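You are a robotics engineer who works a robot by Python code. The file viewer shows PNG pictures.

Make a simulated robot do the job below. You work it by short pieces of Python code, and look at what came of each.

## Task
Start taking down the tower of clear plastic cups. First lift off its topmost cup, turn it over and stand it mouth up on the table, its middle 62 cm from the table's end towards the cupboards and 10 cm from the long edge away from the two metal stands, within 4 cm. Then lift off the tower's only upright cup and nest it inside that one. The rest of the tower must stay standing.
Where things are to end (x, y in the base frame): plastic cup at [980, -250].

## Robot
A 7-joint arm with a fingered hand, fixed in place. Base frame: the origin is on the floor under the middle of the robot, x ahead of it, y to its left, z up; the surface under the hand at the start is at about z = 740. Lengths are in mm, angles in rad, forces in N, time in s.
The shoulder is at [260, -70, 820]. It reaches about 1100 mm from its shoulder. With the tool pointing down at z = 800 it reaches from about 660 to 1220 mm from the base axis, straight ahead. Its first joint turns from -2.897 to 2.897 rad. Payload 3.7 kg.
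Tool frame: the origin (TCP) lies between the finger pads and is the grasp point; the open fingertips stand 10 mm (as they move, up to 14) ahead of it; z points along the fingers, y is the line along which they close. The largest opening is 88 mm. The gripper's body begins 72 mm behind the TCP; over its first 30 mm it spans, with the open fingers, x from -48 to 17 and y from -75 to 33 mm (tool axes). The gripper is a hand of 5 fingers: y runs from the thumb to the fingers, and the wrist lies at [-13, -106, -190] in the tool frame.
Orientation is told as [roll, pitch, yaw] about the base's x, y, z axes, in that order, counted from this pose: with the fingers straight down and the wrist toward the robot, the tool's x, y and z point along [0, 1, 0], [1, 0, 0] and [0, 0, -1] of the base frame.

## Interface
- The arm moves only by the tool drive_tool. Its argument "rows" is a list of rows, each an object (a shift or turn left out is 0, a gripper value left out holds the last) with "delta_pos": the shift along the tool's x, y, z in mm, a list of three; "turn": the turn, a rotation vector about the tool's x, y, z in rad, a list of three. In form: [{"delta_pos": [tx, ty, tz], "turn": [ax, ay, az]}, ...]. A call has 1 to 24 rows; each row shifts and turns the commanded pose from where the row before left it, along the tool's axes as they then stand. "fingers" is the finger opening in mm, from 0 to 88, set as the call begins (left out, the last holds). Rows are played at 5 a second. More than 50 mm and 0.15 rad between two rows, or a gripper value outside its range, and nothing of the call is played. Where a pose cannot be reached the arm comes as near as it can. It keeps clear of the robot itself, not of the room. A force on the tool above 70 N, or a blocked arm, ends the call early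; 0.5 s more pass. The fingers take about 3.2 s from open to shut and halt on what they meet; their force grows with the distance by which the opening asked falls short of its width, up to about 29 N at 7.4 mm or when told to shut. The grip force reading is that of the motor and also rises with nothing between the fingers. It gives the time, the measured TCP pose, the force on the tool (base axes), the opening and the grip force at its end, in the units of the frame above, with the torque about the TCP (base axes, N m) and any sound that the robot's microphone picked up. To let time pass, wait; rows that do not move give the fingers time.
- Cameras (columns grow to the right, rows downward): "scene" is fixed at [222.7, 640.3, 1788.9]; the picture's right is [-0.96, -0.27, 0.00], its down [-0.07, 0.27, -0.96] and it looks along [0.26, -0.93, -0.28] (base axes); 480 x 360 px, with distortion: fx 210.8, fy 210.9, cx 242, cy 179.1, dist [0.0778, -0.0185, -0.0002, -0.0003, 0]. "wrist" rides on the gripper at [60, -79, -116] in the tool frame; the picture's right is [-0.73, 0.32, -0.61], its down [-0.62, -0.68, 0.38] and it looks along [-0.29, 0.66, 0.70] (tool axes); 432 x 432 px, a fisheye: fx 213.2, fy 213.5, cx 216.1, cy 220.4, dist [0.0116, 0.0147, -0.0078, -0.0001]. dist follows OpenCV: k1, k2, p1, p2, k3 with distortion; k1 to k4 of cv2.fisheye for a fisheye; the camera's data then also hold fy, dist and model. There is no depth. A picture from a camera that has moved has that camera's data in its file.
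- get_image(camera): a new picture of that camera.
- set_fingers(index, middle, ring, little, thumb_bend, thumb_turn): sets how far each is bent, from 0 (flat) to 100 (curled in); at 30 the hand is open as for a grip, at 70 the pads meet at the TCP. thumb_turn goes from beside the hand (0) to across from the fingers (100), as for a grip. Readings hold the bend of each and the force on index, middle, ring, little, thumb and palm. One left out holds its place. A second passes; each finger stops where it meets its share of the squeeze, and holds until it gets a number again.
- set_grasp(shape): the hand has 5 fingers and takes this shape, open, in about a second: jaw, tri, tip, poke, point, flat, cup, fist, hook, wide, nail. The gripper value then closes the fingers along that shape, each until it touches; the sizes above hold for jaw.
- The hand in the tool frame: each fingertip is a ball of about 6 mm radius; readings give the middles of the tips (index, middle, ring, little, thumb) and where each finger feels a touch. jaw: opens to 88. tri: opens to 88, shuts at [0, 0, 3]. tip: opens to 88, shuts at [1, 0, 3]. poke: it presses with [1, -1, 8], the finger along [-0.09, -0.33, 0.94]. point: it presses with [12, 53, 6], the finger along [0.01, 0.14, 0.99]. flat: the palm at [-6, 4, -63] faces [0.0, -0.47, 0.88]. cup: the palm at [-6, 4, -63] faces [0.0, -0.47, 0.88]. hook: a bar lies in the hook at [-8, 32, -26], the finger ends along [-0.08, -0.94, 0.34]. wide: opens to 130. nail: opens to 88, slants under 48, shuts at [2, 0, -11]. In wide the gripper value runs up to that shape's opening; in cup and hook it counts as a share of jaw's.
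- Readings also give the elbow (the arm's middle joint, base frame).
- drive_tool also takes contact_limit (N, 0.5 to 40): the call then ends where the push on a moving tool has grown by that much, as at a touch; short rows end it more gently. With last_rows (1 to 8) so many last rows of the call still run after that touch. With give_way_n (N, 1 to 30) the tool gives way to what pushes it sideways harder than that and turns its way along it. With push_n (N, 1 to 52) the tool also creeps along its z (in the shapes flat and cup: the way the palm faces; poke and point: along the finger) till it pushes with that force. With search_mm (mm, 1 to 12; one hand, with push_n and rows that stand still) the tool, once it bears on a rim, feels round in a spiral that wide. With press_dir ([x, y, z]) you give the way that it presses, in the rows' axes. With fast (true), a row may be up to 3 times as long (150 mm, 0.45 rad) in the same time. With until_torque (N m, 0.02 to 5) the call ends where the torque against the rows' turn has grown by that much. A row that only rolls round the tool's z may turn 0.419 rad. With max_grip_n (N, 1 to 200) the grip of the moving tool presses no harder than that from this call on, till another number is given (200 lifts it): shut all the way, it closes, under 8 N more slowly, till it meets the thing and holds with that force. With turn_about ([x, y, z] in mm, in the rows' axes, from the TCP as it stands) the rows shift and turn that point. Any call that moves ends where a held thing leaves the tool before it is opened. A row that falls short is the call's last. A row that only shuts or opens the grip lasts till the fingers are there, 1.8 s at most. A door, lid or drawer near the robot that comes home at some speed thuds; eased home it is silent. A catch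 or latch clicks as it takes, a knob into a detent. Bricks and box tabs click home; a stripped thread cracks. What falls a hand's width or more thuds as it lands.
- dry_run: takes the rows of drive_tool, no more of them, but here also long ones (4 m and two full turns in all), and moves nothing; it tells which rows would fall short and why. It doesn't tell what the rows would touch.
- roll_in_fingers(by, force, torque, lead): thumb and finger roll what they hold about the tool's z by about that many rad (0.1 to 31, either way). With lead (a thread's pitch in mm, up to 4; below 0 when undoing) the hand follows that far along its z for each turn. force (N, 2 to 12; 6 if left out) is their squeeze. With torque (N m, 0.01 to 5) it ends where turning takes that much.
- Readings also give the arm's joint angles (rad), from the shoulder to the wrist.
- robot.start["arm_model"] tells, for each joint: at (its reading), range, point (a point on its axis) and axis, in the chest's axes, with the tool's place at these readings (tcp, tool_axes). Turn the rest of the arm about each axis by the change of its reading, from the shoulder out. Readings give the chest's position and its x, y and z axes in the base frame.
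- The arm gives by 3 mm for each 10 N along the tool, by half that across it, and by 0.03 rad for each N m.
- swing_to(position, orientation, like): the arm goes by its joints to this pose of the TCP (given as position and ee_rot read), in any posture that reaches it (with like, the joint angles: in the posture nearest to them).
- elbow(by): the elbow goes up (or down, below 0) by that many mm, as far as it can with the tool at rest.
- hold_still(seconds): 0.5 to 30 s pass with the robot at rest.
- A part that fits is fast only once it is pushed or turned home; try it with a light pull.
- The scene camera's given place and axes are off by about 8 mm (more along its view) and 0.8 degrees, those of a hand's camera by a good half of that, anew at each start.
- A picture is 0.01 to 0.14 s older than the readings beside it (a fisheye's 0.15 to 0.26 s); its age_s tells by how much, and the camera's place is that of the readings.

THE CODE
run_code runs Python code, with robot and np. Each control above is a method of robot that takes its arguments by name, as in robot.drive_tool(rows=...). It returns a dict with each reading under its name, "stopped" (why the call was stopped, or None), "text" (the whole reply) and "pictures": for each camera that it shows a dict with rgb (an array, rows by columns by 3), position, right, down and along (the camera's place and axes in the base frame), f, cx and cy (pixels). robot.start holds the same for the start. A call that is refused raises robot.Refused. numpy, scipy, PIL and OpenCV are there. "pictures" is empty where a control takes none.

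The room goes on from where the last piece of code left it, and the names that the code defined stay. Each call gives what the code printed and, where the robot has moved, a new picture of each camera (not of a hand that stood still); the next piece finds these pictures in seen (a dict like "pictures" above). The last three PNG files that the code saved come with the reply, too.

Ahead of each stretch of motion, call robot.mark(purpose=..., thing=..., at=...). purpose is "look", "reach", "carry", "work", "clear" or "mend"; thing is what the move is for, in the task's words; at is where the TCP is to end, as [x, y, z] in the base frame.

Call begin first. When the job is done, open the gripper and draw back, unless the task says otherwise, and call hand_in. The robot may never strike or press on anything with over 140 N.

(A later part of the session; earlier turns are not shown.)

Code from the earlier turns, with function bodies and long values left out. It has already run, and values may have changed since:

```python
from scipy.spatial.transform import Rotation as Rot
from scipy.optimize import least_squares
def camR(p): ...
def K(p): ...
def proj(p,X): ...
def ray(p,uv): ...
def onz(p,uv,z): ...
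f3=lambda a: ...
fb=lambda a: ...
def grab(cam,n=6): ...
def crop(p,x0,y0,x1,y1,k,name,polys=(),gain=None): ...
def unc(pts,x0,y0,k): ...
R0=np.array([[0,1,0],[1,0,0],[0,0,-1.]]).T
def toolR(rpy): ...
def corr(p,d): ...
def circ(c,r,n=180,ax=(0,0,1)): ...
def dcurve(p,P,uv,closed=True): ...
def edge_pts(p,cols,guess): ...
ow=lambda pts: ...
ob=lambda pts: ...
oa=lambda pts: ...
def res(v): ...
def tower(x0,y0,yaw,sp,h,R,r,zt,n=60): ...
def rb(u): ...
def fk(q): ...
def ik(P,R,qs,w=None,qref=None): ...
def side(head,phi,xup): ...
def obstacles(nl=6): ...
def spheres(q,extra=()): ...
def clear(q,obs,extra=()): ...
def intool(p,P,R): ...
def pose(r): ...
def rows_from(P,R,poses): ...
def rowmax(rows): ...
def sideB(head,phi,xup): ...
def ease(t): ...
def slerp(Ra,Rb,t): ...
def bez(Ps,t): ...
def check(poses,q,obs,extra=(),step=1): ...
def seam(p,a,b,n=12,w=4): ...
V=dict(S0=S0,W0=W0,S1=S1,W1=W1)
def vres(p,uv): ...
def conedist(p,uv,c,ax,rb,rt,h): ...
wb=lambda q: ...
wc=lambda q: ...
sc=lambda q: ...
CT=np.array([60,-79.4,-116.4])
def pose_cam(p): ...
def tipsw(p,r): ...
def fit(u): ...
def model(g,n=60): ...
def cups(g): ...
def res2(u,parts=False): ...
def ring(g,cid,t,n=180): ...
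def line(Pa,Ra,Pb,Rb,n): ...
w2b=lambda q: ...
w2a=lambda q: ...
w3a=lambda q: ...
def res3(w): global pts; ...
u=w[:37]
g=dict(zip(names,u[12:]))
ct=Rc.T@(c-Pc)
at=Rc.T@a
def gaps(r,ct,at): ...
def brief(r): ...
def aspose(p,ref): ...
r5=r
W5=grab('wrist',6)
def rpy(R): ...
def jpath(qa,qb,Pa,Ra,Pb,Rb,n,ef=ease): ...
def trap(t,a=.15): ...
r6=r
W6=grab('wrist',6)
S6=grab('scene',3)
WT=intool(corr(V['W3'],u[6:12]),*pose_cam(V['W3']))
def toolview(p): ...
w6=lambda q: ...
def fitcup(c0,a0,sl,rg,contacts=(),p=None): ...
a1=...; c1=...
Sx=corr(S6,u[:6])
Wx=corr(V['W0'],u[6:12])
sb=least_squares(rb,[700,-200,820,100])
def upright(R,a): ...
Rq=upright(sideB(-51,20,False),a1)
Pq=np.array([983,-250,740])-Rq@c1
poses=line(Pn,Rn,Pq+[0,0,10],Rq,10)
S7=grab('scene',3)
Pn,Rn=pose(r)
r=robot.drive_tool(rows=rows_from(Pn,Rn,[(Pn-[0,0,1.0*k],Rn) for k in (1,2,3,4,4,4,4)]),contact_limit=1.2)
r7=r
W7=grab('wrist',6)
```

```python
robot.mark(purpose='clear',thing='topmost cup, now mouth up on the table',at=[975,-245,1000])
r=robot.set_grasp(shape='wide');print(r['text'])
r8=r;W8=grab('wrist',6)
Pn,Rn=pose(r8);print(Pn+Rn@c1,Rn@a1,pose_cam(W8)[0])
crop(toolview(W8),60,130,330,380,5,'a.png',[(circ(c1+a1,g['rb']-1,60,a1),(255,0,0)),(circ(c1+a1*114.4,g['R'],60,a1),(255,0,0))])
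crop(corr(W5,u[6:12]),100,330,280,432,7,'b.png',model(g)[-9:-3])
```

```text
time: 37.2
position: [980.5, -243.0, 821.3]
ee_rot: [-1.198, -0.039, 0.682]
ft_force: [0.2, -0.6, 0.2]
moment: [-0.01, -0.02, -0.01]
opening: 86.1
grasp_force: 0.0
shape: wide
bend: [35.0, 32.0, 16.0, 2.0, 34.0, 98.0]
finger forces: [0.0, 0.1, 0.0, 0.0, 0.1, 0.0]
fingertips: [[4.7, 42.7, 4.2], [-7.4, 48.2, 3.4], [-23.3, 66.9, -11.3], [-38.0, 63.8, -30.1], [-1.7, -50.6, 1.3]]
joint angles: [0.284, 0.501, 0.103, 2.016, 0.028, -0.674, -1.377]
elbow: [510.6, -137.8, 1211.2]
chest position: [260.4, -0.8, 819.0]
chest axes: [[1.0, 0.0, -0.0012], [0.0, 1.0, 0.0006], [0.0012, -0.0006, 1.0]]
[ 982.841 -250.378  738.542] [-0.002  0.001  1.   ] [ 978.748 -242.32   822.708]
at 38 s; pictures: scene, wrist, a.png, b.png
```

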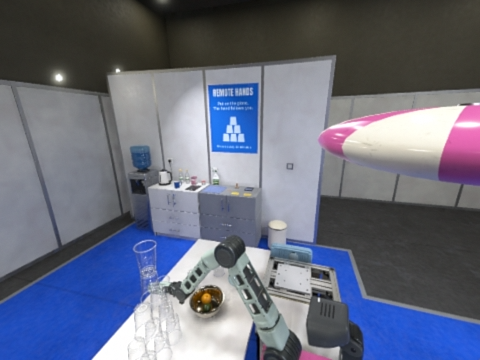

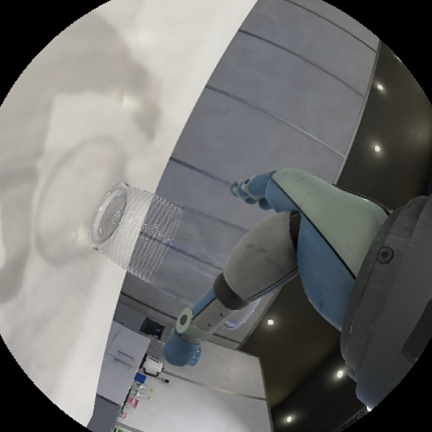

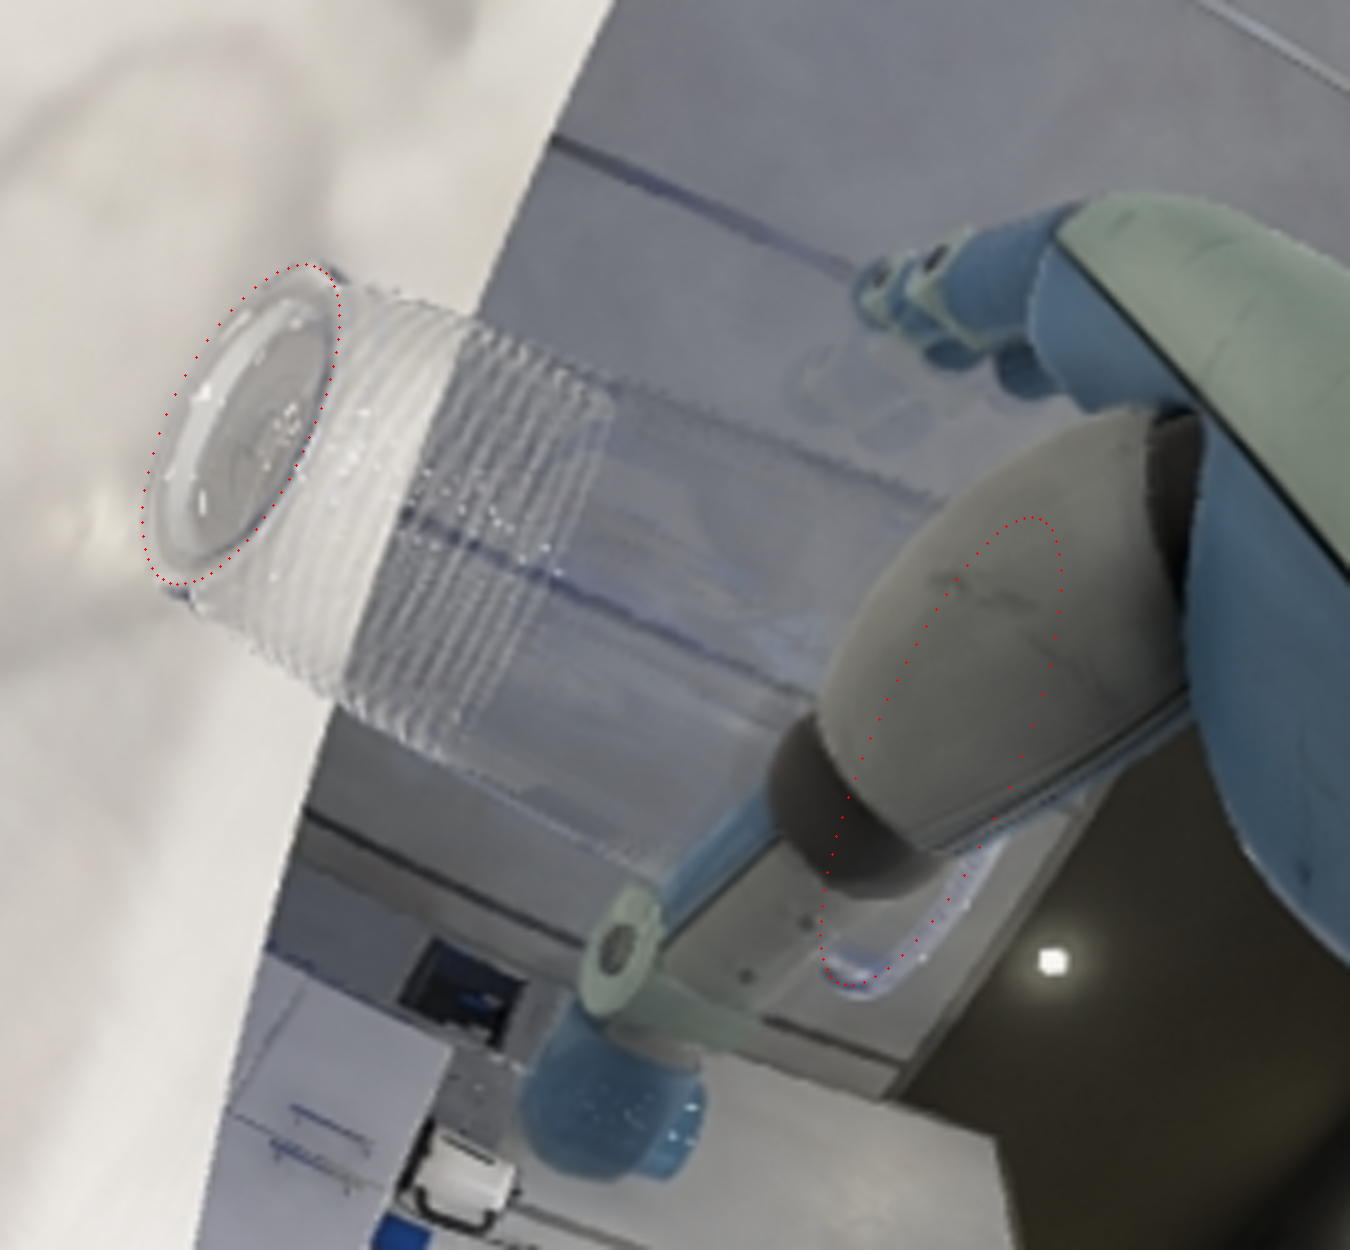

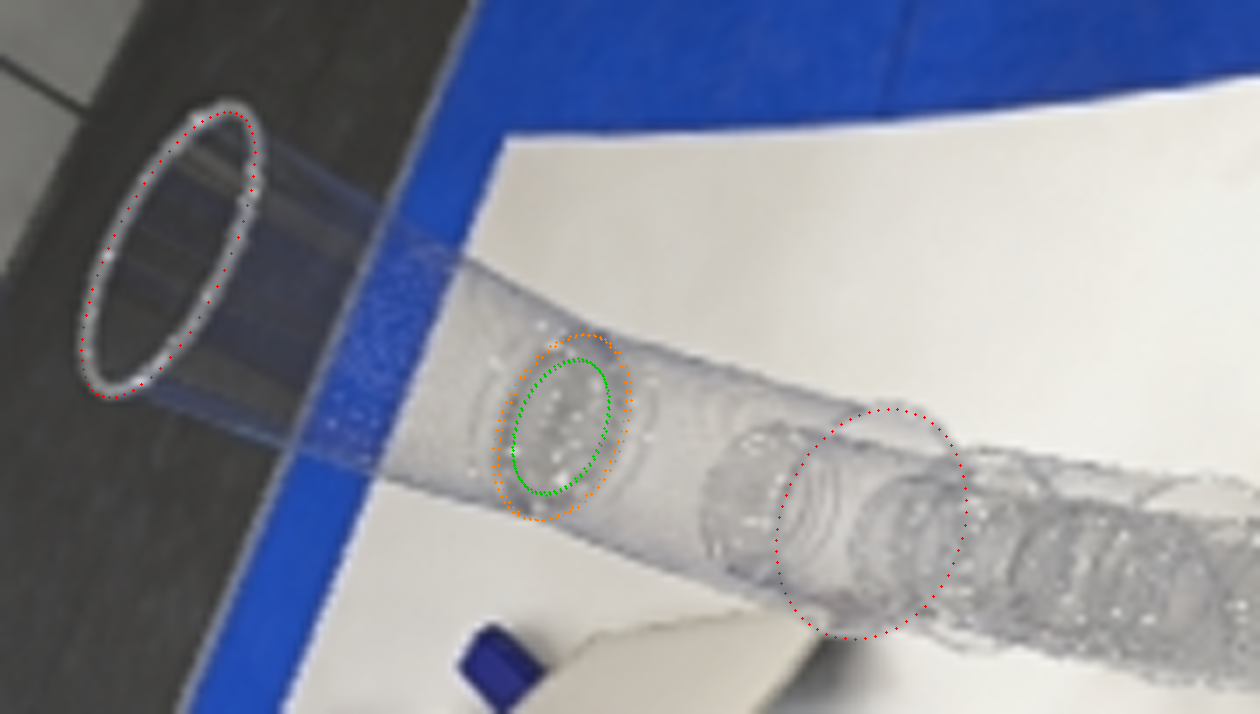

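```python
W8=grab('wrist',6)
w8=lambda q:unc(q,60,130,5)
g['rb']=27.6;g['rt']=35.4
c8,a8=fitcup(c1,a1,w8([(340,265),(420,293),(480,320),(620,380),(760,432),(930,495),(195,615),(260,658),(340,705),(450,765),(640,868)]),
 [('edge',w8([(320,265),(175,595)])),('rim',w8([(830,970),(860,992),(900,972),(945,920),(985,860)]))])
P8=(pose_cam(W8)[0]+np.array(r8['position'])+np.array(r7['position']))/3;R8=pose(r8)[1]
print('cup1',P8+R8@c8,P8+R8@(c8+a8*115),R8@a8)
w5=lambda q:unc(q,100,330,7)
cu,au=fitcup(cups(g)['up'][0],np.array([0,0,1.]),w5([(280,135),(370,195),(470,260),(530,297),(170,412),(280,447),(400,483),(480,503)]),[('rim',w5([(230,108),(190,128),(140,190),(107,255),(88,330),(112,392),(160,365),(210,298),(245,203),(254,140)]))],p=corr(W5,u[6:12]))
print('cup2',cu,cu+au*115.6,pose_cam(W5)[0]-r5['position'])
for n,uv,x in [('idip',(705,338),12),('ipip',(790,266),12),('thumb ip',(562,795),9),('thumb ip',(562,795),12)]:
    rr=ray(WT,w3a([uv]))[0];print(n,WT['position']+rr*(x-WT['position'][0])/rr[0])
Rz=lambda d:Rot.from_euler('z',d,degrees=True).as_matrix()
R2=Rz(5)@R0
qn=np.array(r8['joint angles']);Pn,Rn=P8,R8
PP=np.array([780,50,1362.])
ql,_=ik(Pn+[-4,0,170],Rn,qn);qm,_=ik(np.array([985,-300,1200.]),Rz(-10)@slerp(Rn,R0,.75),np.array([.3,.4,0,1.2,0,.8,-.4]))
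qo,_=ik(np.array([790,-170,1385.]),Rz(-10)@R0,np.array([.2,.3,0,.7,0,1.6,0]));qe,e=ik(PP,R2,qo);print(ql,qm,qo,qe,e,sep='\n')
def jbez(qs,Pa,Ra,Pb,Rb,n,ef=ease):
    fa,fb_=fk(qs[0]),fk(qs[-1]);o=[];M=lambda R:Rot.from_matrix(R).as_matrix()
    for t in np.arange(1,n+1)/n:
        e=ef(t);p,R,_,_=fk(bez(qs,e))
        o.append((p+(Pa-fa[0])*(1-e)+(Pb-fb_[0])*e,slerp(Ra@M(fa[1]).T,Rb@M(fb_[1]).T,e)@M(R)))
    return o
poses=jbez([qn,ql,qm,qo,qe],Pn,Rn,PP,R2,24,lambda t:trap(t,.2))
obs=obstacles(5)+[('cup1',981,-251,740,856,39)]
check(poses,qn,obs)
rows=rows_from(Pn,Rn,poses);print(rowmax(rows));print(robot.dry_run(rows=rows)['text'])
```

```text
fit [ 0.4  1.3  0.2 -1.5 -0.7  0.4  0.5  0.6 -0.3 -1.8 -1.5  0.4  2.3 -0.1 -1.3 -0.7  0.6  0.6] [0.531 0.644 0.855 0.016 0.014]
cup1 [ 980.291 -250.019  740.747] [ 982.509 -251.155  855.72 ] [ 0.019 -0.01   1.   ]
fit [ 2.   1.  -0.5 -1.4  1.   0.2 -0.1 -0.5 -0.2  0.1  0.1  0.  -0.5 -0.2  0.1  0.4 -0.5 -0.3] [0.893 4.93  1.567 0.01  0.013]
cup2 [ 780.7     56.9   1202.443] [ 780.198   58.089 1318.036] [-0.671  0.114  0.738]
idip [12.    34.6   -7.831]
ipip [ 12.     39.772 -25.061]
thumb ip [  9.    -42.697 -19.315]
thumb ip [ 12.    -45.044 -25.383]
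[ 0.222  0.268  0.022  1.877  0.003 -0.304 -1.317]
[ 0.295  0.469 -0.004  0.812 -0.039  1.08  -0.363]
[ 0.218  0.272  0.001  0.532  0.026  1.692 -0.031]
[-0.215  0.17   0.025  0.764 -0.095  1.567  0.12 ]
0.004049946136098571
0 [ 980. -243.  826.] [ 0.22  0.5   0.02  2.01  0.   -0.66 -1.32] 0.0 [(-2, 'cup1', 'h6'), (23, 'bowl', 'h17')]
1 [ 982. -244.  836.] [ 0.21  0.48  0.    2.   -0.   -0.64 -1.31] 0.0 [(-3, 'cup1', 'h6'), (25, 'bowl', 'h17')]
2 [ 986. -245.  853.] [ 0.21  0.46  0.    1.97 -0.01 -0.59 -1.29] 0.0 [(-6, 'cup1', 'h6'), (33, 'bowl', 'h17')]
3 [ 995. -248.  877.] [ 0.21  0.44  0.    1.93 -0.01 -0.5  -1.26] 0.0 [(9, 'cup1', 'h6'), (53, 'bowl', 'h17')]
4 [1006. -253.  908.] [ 0.22  0.42  0.01  1.85 -0.02 -0.38 -1.2 ] 0.0 [(39, 'cup1', 'h6'), (73, 'L1', 'wr')]
5 [1018. -258.  943.] [ 0.23  0.4   0.01  1.76 -0.04 -0.23 -1.12] 0.0 [(73, 'cup1', 'h6'), (91, 'stack', 'h17')]
6 [1028. -263.  980.] [ 0.25  0.39  0.03  1.65 -0.03 -0.06 -1.05] 0.0 [(109, 'cup1', 'h6'), (123, 'stack', 'h17')]
7 [1032. -265. 1019.] [ 0.24  0.38  0.02  1.53  0.04  0.11 -1.02] 0.0 [(146, 'L2', 'fa'), (147, 'cup1', 'h6')]
8 [1032. -265. 1060.] [ 0.22  0.37 -0.01  1.42  0.04  0.29 -0.91] 0.0 [(162, 'L4', 'fa'), (163, 'L3', 'fa')]
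9 [1025. -261. 1102.] [ 0.22  0.37 -0.01  1.3   0.02  0.47 -0.79] 0.0 [(161, 'L4', 'fa'), (169, 'L3', 'fa')]
10 [1012. -252. 1143.] [ 0.22  0.36 -0.01  1.18  0.01  0.64 -0.67] 0.0 [(160, 'L4', 'fa'), (178, 'L3', 'fa')]
11 [ 994. -239. 1183.] [ 0.21  0.35 -0.    1.08 -0.    0.81 -0.56] 0.0 [(156, 'L4', 'fa'), (179, 'L3', 'h17')]
12 [ 972. -221. 1220.] [ 0.2   0.34 -0.    0.98 -0.01  0.97 -0.45] 0.0 [(152, 'L4', 'h17'), (175, 'L3', 'h17')]
13 [ 947. -200. 1253.] [ 0.18  0.33 -0.    0.89 -0.01  1.11 -0.35] 0.0 [(128, 'L4', 'h17'), (178, 'L3', 'h17')]
14 [ 921. -175. 1283.] [ 0.16  0.32 -0.    0.82 -0.01  1.24 -0.26] 0.0 [(111, 'L4', 'h17'), (187, 'L3', 'h17')]
15 [ 894. -147. 1309.] [ 0.13  0.3  -0.    0.77 -0.02  1.35 -0.18] 0.0 [(105, 'L4', 'h17'), (196, 'L3', 'h3')]
16 [ 868. -117. 1330.] [ 0.08  0.28  0.    0.72 -0.02  1.44 -0.11] 0.0 [(108, 'L4', 'h17'), (179, 'L3', 'h6')]
17 [ 843.  -86. 1346.] [ 0.03  0.26  0.    0.7  -0.03  1.51 -0.04] 0.0 [(100, 'L4', 'h6'), (167, 'L3', 'h6')]
18 [ 822.  -52. 1357.] [-0.02  0.23  0.    0.7  -0.04  1.55  0.01] 0.0 [(73, 'L4', 'h6'), (160, 'L3', 'h6')]
19 [ 804.  -18. 1363.] [-0.09  0.21  0.    0.71 -0.06  1.58  0.06] 0.0 [(53, 'L4', 'h6'), (156, 'L3', 'h6')]
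20 [ 793.   10. 1365.] [-0.15  0.19  0.    0.73 -0.07  1.58  0.09] 0.0 [(43, 'L4', 'h6'), (154, 'L3', 'h6')]
21 [ 785.   32. 1364.] [-0.19  0.18  0.    0.75 -0.08  1.58  0.1 ] 0.0 [(38, 'L4', 'h6'), (152, 'L3', 'h6')]
22 [ 781.   45. 1363.] [-0.22  0.17  0.    0.76 -0.09  1.57  0.11] 0.0 [(36, 'L4', 'h4'), (151, 'L3', 'h6')]
23 [ 780.   50. 1362.] [-0.23  0.17  0.    0.76 -0.09  1.57  0.12] 0.0 [(35, 'L4', 'h4'), (150, 'L3', 'h4')]
(np.float64(47.110470036043424), np.float64(0.1191326621107758))
every row is in reach
fingertips at the last pose, as now bent (base frame): [[848.0, 59.0, 1372.0], [852.0, 45.0, 1373.0], [853.0, 31.0, 1376.0], [848.0, 14.0, 1394.0], [709.0, 43.0, 1374.0]]
at 38 s; pictures: scene, wrist
```

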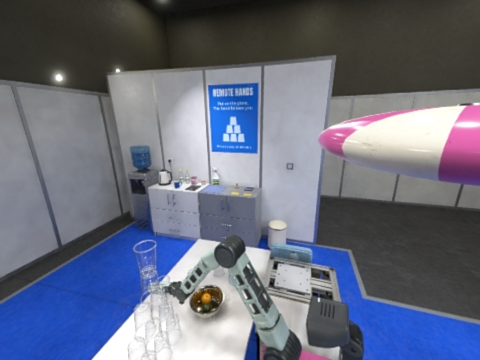

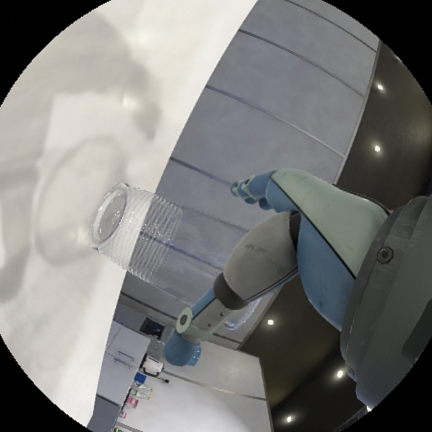

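```python
CUP1=np.array([981.3,-250.6,740.])
for i,(x,y) in enumerate([(979,-243),(978,-243),(977,-242),(977,-242),(981,-245),(993,-251),(1008,-258),(1020,-263),(1026,-264)]):
    P,R=poses[i];poses[i]=(np.array([x,y,P[2]]),slerp(Rn,R,min(1,i/7)))
check(poses[:11],qn,obs)
rows=rows_from(Pn,Rn,poses);print(rowmax(rows));d=robot.dry_run(rows=rows)['text'];assert d.startswith('every')
robot.mark(purpose='reach',thing="the tower's upright cup",at=[780,60,1314])
r=robot.drive_tool(rows=rows);print(r['text'])
r9=r;W9=grab('wrist',6);S9=grab('scene',3)
crop(corr(W9,u[6:12]),100,170,320,390,6,'a.png',model(g)[-9:-3])
crop(corr(S9,u[:6]),110,170,230,360,7,'c.png',[(circ(CUP1+[0,0,114.4],37.4,40),(255,0,0))])
```

```text
0 [ 979. -243.  826.] [ 0.22  0.49  0.02  2.01  0.   -0.66 -1.32] 0.0 [(-1, 'cup1', 'h6'), (22, 'bowl', 'h17')]
1 [ 978. -243.  836.] [ 0.21  0.48  0.    2.01 -0.   -0.64 -1.31] 0.0 [(0, 'cup1', 'h6'), (22, 'bowl', 'h17')]
2 [ 977. -242.  853.] [ 0.2   0.45  0.    2.   -0.   -0.61 -1.3 ] 0.0 [(0, 'cup1', 'h6'), (25, 'bowl', 'h17')]
3 [ 977. -242.  877.] [ 0.2   0.41  0.    1.98 -0.   -0.54 -1.29] 0.0 [(11, 'cup1', 'h6'), (40, 'bowl', 'h17')]
4 [ 981. -245.  908.] [ 0.21  0.37  0.    1.94 -0.01 -0.44 -1.25] 0.0 [(40, 'cup1', 'h6'), (58, 'L1', 'wr')]
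5 [ 993. -251.  943.] [ 0.22  0.35  0.01  1.85 -0.02 -0.29 -1.18] 0.0 [(73, 'cup1', 'h6'), (82, 'stack', 'h3')]
6 [1008. -258.  980.] [ 0.24  0.35  0.02  1.72 -0.03 -0.11 -1.09] 0.0 [(109, 'cup1', 'h6'), (115, 'stack', 'h3')]
7 [1020. -263. 1019.] [ 0.24  0.35  0.02  1.57  0.06  0.1  -1.04] 0.0 [(141, 'L2', 'wr'), (147, 'cup1', 'h6')]
8 [1026. -264. 1060.] [ 0.22  0.36 -0.01  1.43  0.05  0.28 -0.92] 0.0 [(162, 'L4', 'fa'), (163, 'L3', 'fa')]
9 [1025. -261. 1102.] [ 0.22  0.37 -0.01  1.3   0.02  0.47 -0.79] 0.0 [(161, 'L4', 'fa'), (169, 'L3', 'fa')]
10 [1012. -252. 1143.] [ 0.22  0.36 -0.01  1.18  0.01  0.64 -0.67] 0.0 [(160, 'L4', 'fa'), (178, 'L3', 'fa')]
(np.float64(47.110470036043424), np.float64(0.14860421781474142))
time: 43.0
position: [779.8, 47.7, 1361.2]
ee_rot: [0.005, 0.001, 0.088]
ft_force: [0.2, -1.0, -0.3]
moment: [-0.01, 0.01, -0.01]
opening: 129.8
grasp_force: 0.0
shape: wide
bend: [13.0, 15.0, 12.0, 0.0, 0.0, 100.0]
finger forces: [0.1, 0.1, 0.1, 0.0, 0.0, 0.0]
fingertips: [[4.5, 69.6, -12.3], [-8.9, 71.0, -10.9], [-22.8, 71.2, -13.2], [-39.4, 66.3, -32.4], [0.3, -70.9, -13.6]]
joint angles: [-0.368, 0.168, -0.202, 0.768, -0.019, 1.566, 0.087]
elbow: [376.1, -31.7, 1268.6]
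joints allow a turn about the tool's z of: [0.873, -1.047]
chest position: [260.2, -0.4, 819.1]
chest axes: [[1.0, 0.0, -0.001], [0.0, 1.0, 0.0001], [0.001, -0.0001, 1.0]]
at 43 s; pictures: scene, wrist, a.png, c.png
```

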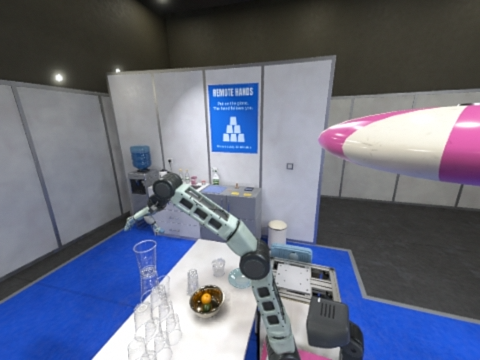

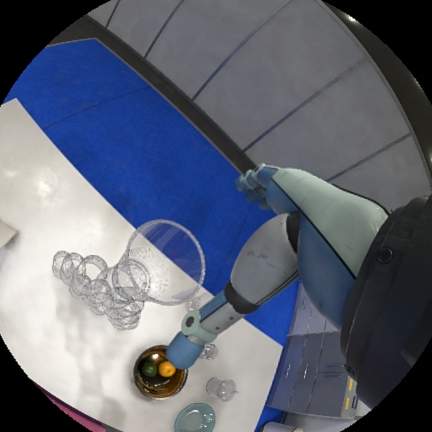

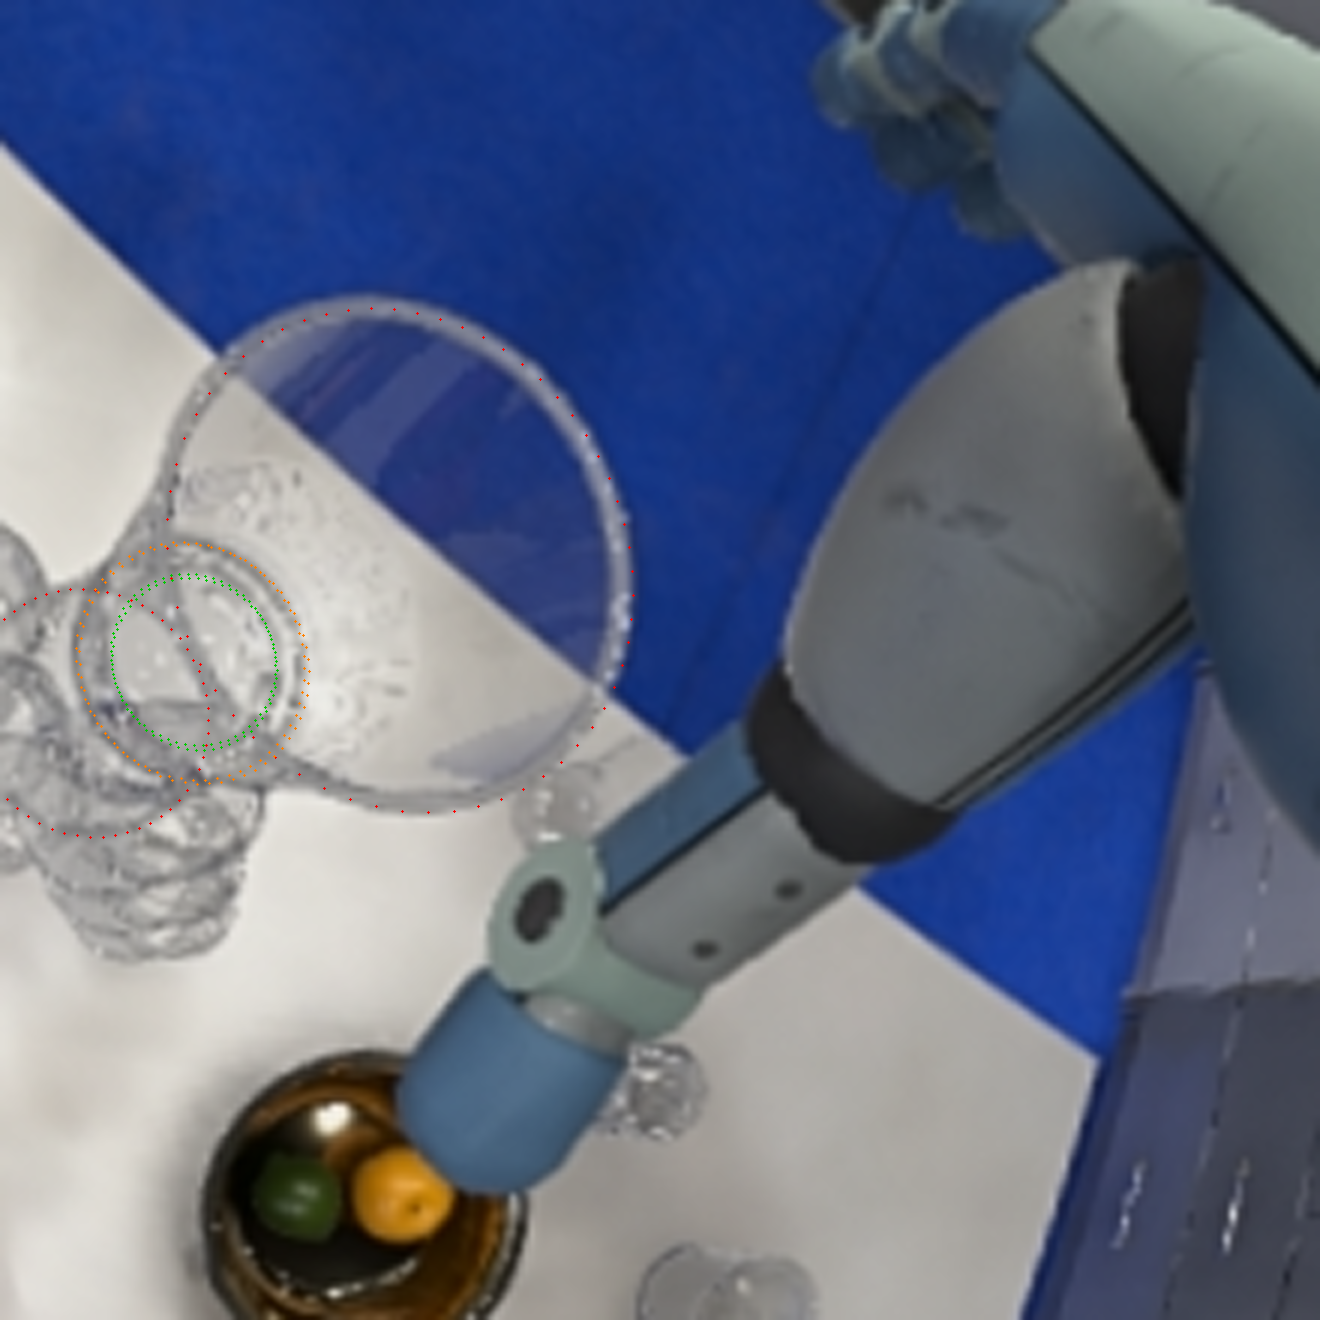

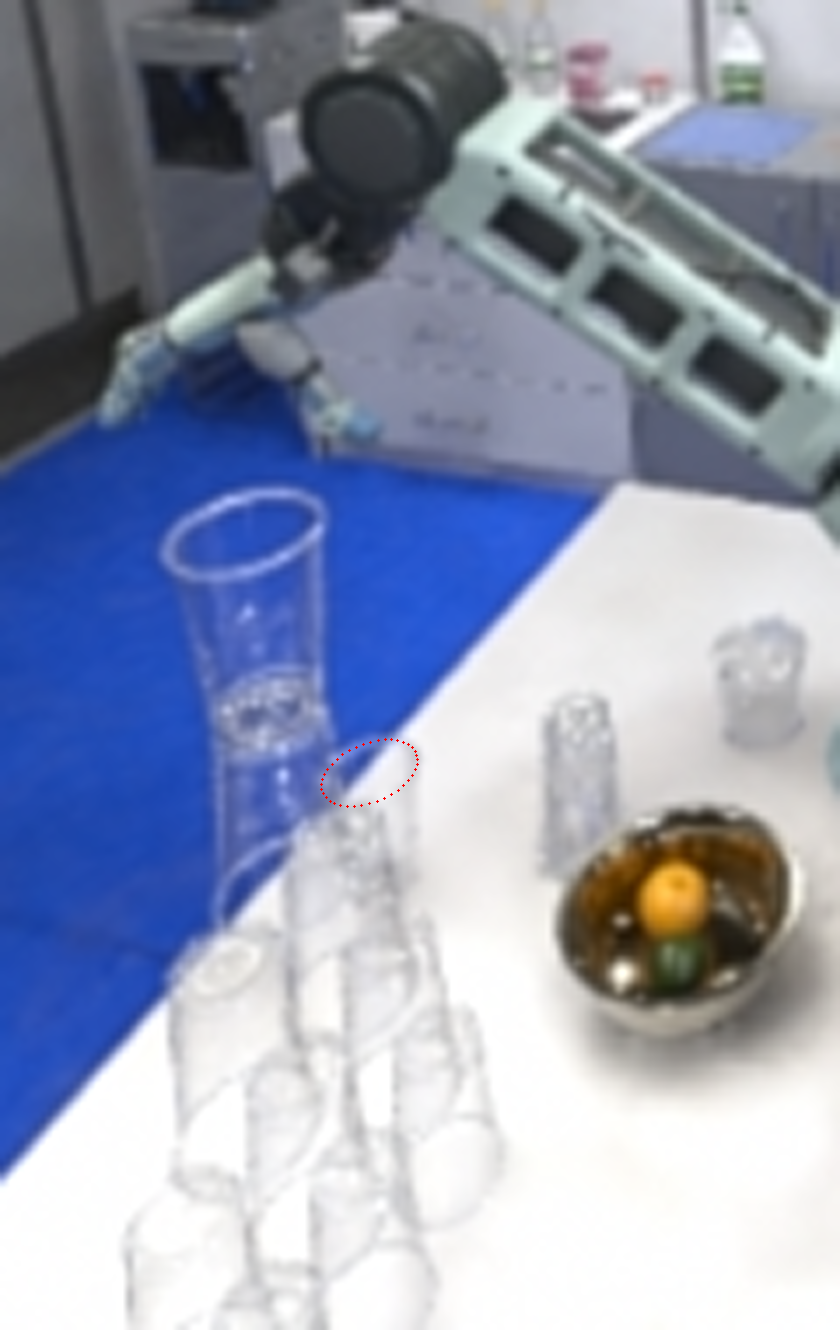

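```python
w9=lambda q:unc(q,100,170,6)
P9=(pose_cam(W9)[0]+r9['position'])/2;R9=pose(r9)[1]
rim9=w9([(225,365),(290,320),(370,304),(450,322),(530,372),(590,450),(619,540),(620,620),(597,700),(545,765),(480,797),(410,803),(340,789),(172,470),(190,415)])
def fitrim(uv,c0,a):
    so=least_squares(lambda c:dcurve(WT,circ(c,g['R'],180,a),uv),c0);print(so.fun.round(1),np.sqrt(np.diag(np.linalg.inv(so.jac.T@so.jac)))*.5);return so.x
up=R9.T@[0,0,1.]
cr=fitrim(rim9,R9.T@(np.array([780,58,1317])-P9),up);print(cr,P9+R9@cr)
RIM2=(P9+R9@cr+np.array([779.8,58,1316.8]))/2;print(RIM2)
assert np.linalg.norm(P9+R9@cr-[779.8,58,1316.8])<5
Pg2=RIM2-R2@np.array([-2,0,-2.5])
poses=[(bez([P9,[Pg2[0],Pg2[1],1350],Pg2+[0,0,20],Pg2],ease(t)),slerp(R9,R2,t)) for t in np.arange(1,7)/6]
r=robot.drive_tool(rows=rows_from(P9,R9,poses),fingers=94,max_grip_n=5);print(r['text'])
r10=r;W10=grab('wrist',6);P10=(pose_cam(W10)[0]+r['position'])/2;R10=pose(r)[1];print(R10.T@(RIM2-P10))
crop(toolview(W10),110,170,290,350,7,'a.png',[(circ([-2,0,-2.5],g['R'],60),(255,0,0)),(np.array(r['fingertips']),(255,255,0))])
```

```text
[ 0.   0.1  0.3  0.   0.1  0.  -0.4 -0.5 -0.   0.4  0.2 -0.1  0.1 -0.4 -0.1] [0.216 0.32  0.543]
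[11.035  1.11  48.986] [ 779.975   58.93  1313.651]
[ 779.887   58.465 1315.225]
time: 44.6
position: [779.9, 60.4, 1312.4]
ee_rot: [0.005, 0.001, 0.088]
ft_force: [-0.5, -0.3, -0.1]
moment: [0.0, 0.01, 0.01]
opening: 96.9
grasp_force: 4.9
shape: wide
bend: [30.0, 28.0, 28.0, 29.0, 38.0, 97.0]
finger forces: [0.1, 0.0, 0.0, 0.1, 0.1, 0.0]
fingertips: [[4.7, 51.8, 0.0], [-8.1, 53.2, 1.4], [-22.7, 52.8, -1.4], [-36.3, 49.9, -16.6], [0.6, -52.8, 0.0]]
joint angles: [-0.415, 0.077, -0.182, 1.031, -0.075, 1.395, 0.141]
elbow: [331.1, -47.0, 1279.6]
joints allow a turn about the tool's z of: [1.222, -1.396]
chest position: [260.2, -0.4, 819.1]
chest axes: [[1.0, 0.0, -0.001], [0.0, 1.0, 0.0001], [0.001, -0.0001, 1.0]]
[-2.248 -0.203 -1.871]
at 45 s; pictures: scene, wrist, a.png
```

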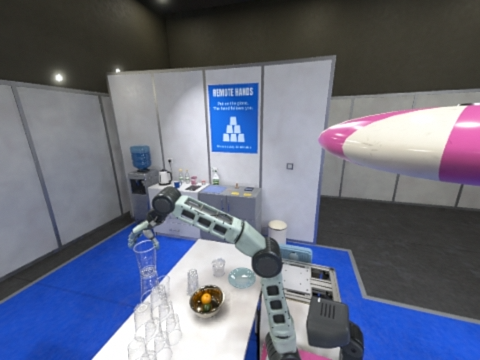

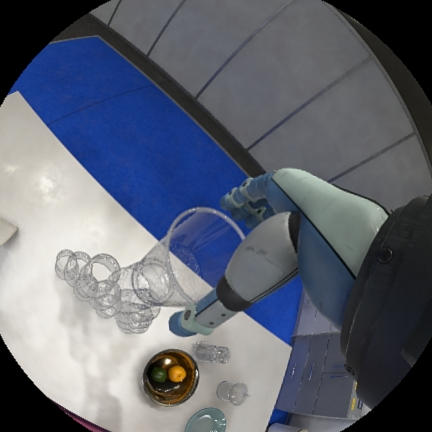

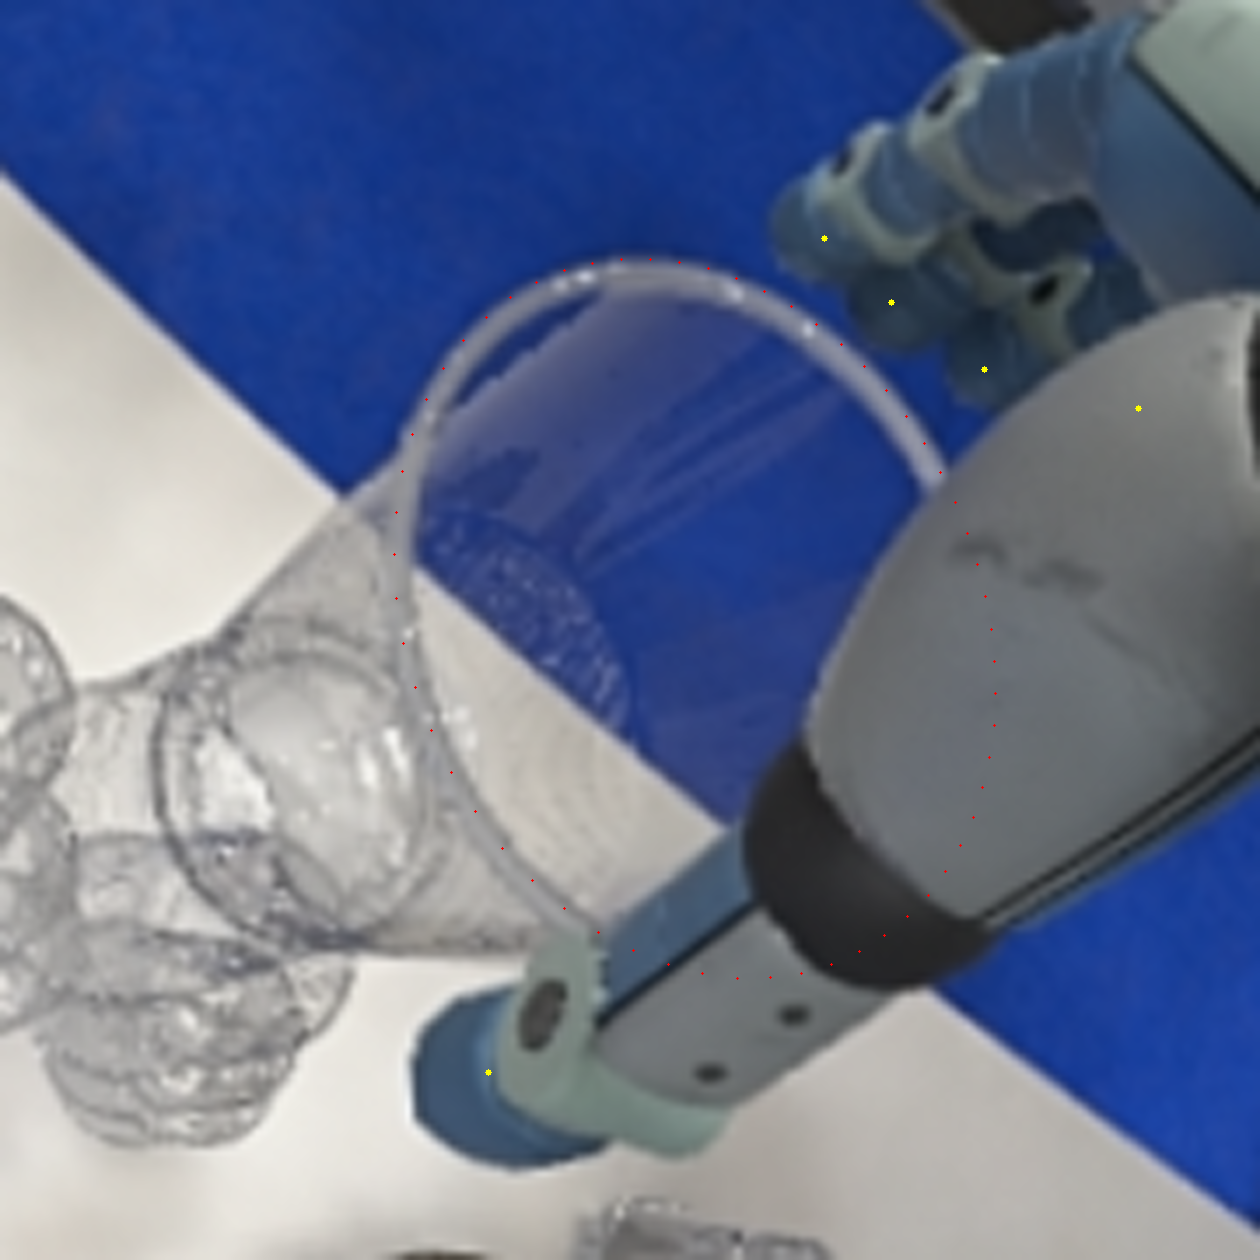

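```python
w10=lambda q:unc(q,110,170,7)
up=R10.T@[0,0,1.]
cr=fitrim(w10([(430,410),(480,335),(570,282),(650,274),(735,291),(808,328),(880,397),(930,470),(404,520),(404,630),(432,740),(490,845),(555,915)]),[-2,0,-2],up);print(cr)
d=np.clip((cr+R10.T@(RIM2-P10))/2-[-2,0,-3],-2,2);print(d)
r=robot.drive_tool(rows=[dict(delta_pos=d.tolist())]+[{}]*8,fingers=67,max_grip_n=5);print(r['text'])
W11=grab('wrist',4);S11=grab('scene',3)
crop(toolview(W11),110,170,290,350,7,'a.png',[(circ([-2,0,-3],g['R'],60),(255,0,0)),(circ([-2,0,110],g['rb']-1,60),(255,0,0)),(np.array(r['fingertips']),(255,255,0))])
crop(corr(S11,u[:6]),120,200,200,320,11,'c.png',model(g)[:-3])
```

```text
[ 0.1  0.5  0.3 -0.1  0.   0.2 -0.2 -0.4 -0.7 -0.4 -0.1  0.2  0.4] [0.174 0.447 0.622]
[-3.209 -0.484 -1.486]
[-0.729 -0.344  1.322]
time: 46.5
position: [779.4, 60.9, 1310.7]
ee_rot: [0.005, 0.001, 0.088]
ft_force: [0.2, 0.1, 0.9]
mean force: [-0.08, -0.03, 0.14]
moment: [0.01, -0.01, 0.03]
opening: 70.1
grasp_force: 4.9
shape: wide
bend: [38.0, 39.0, 42.0, 43.0, 38.0, 98.0]
finger forces: [3.3, 0.2, 0.1, 0.1, 3.7, 0.0]
fingertips: [[5.2, 40.9, 3.4], [-9.4, 39.5, 3.5], [-22.9, 37.4, -0.6], [-36.0, 37.7, -11.2], [0.2, -39.7, 3.1]]
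touch: [[5.2, 38.8, -3.8], -, -, -, [0.6, -36.3, -5.9]]
joint angles: [-0.415, 0.073, -0.18, 1.042, -0.077, 1.388, 0.143]
elbow: [332.3, -44.8, 1281.2]
joints allow a turn about the tool's z of: [1.222, -1.396]
chest position: [260.2, -0.4, 819.1]
chest axes: [[1.0, 0.0, -0.001], [0.0, 1.0, 0.0002], [0.001, -0.0002, 1.0]]
at 47 s; pictures: scene, wrist, a.png, c.png
```

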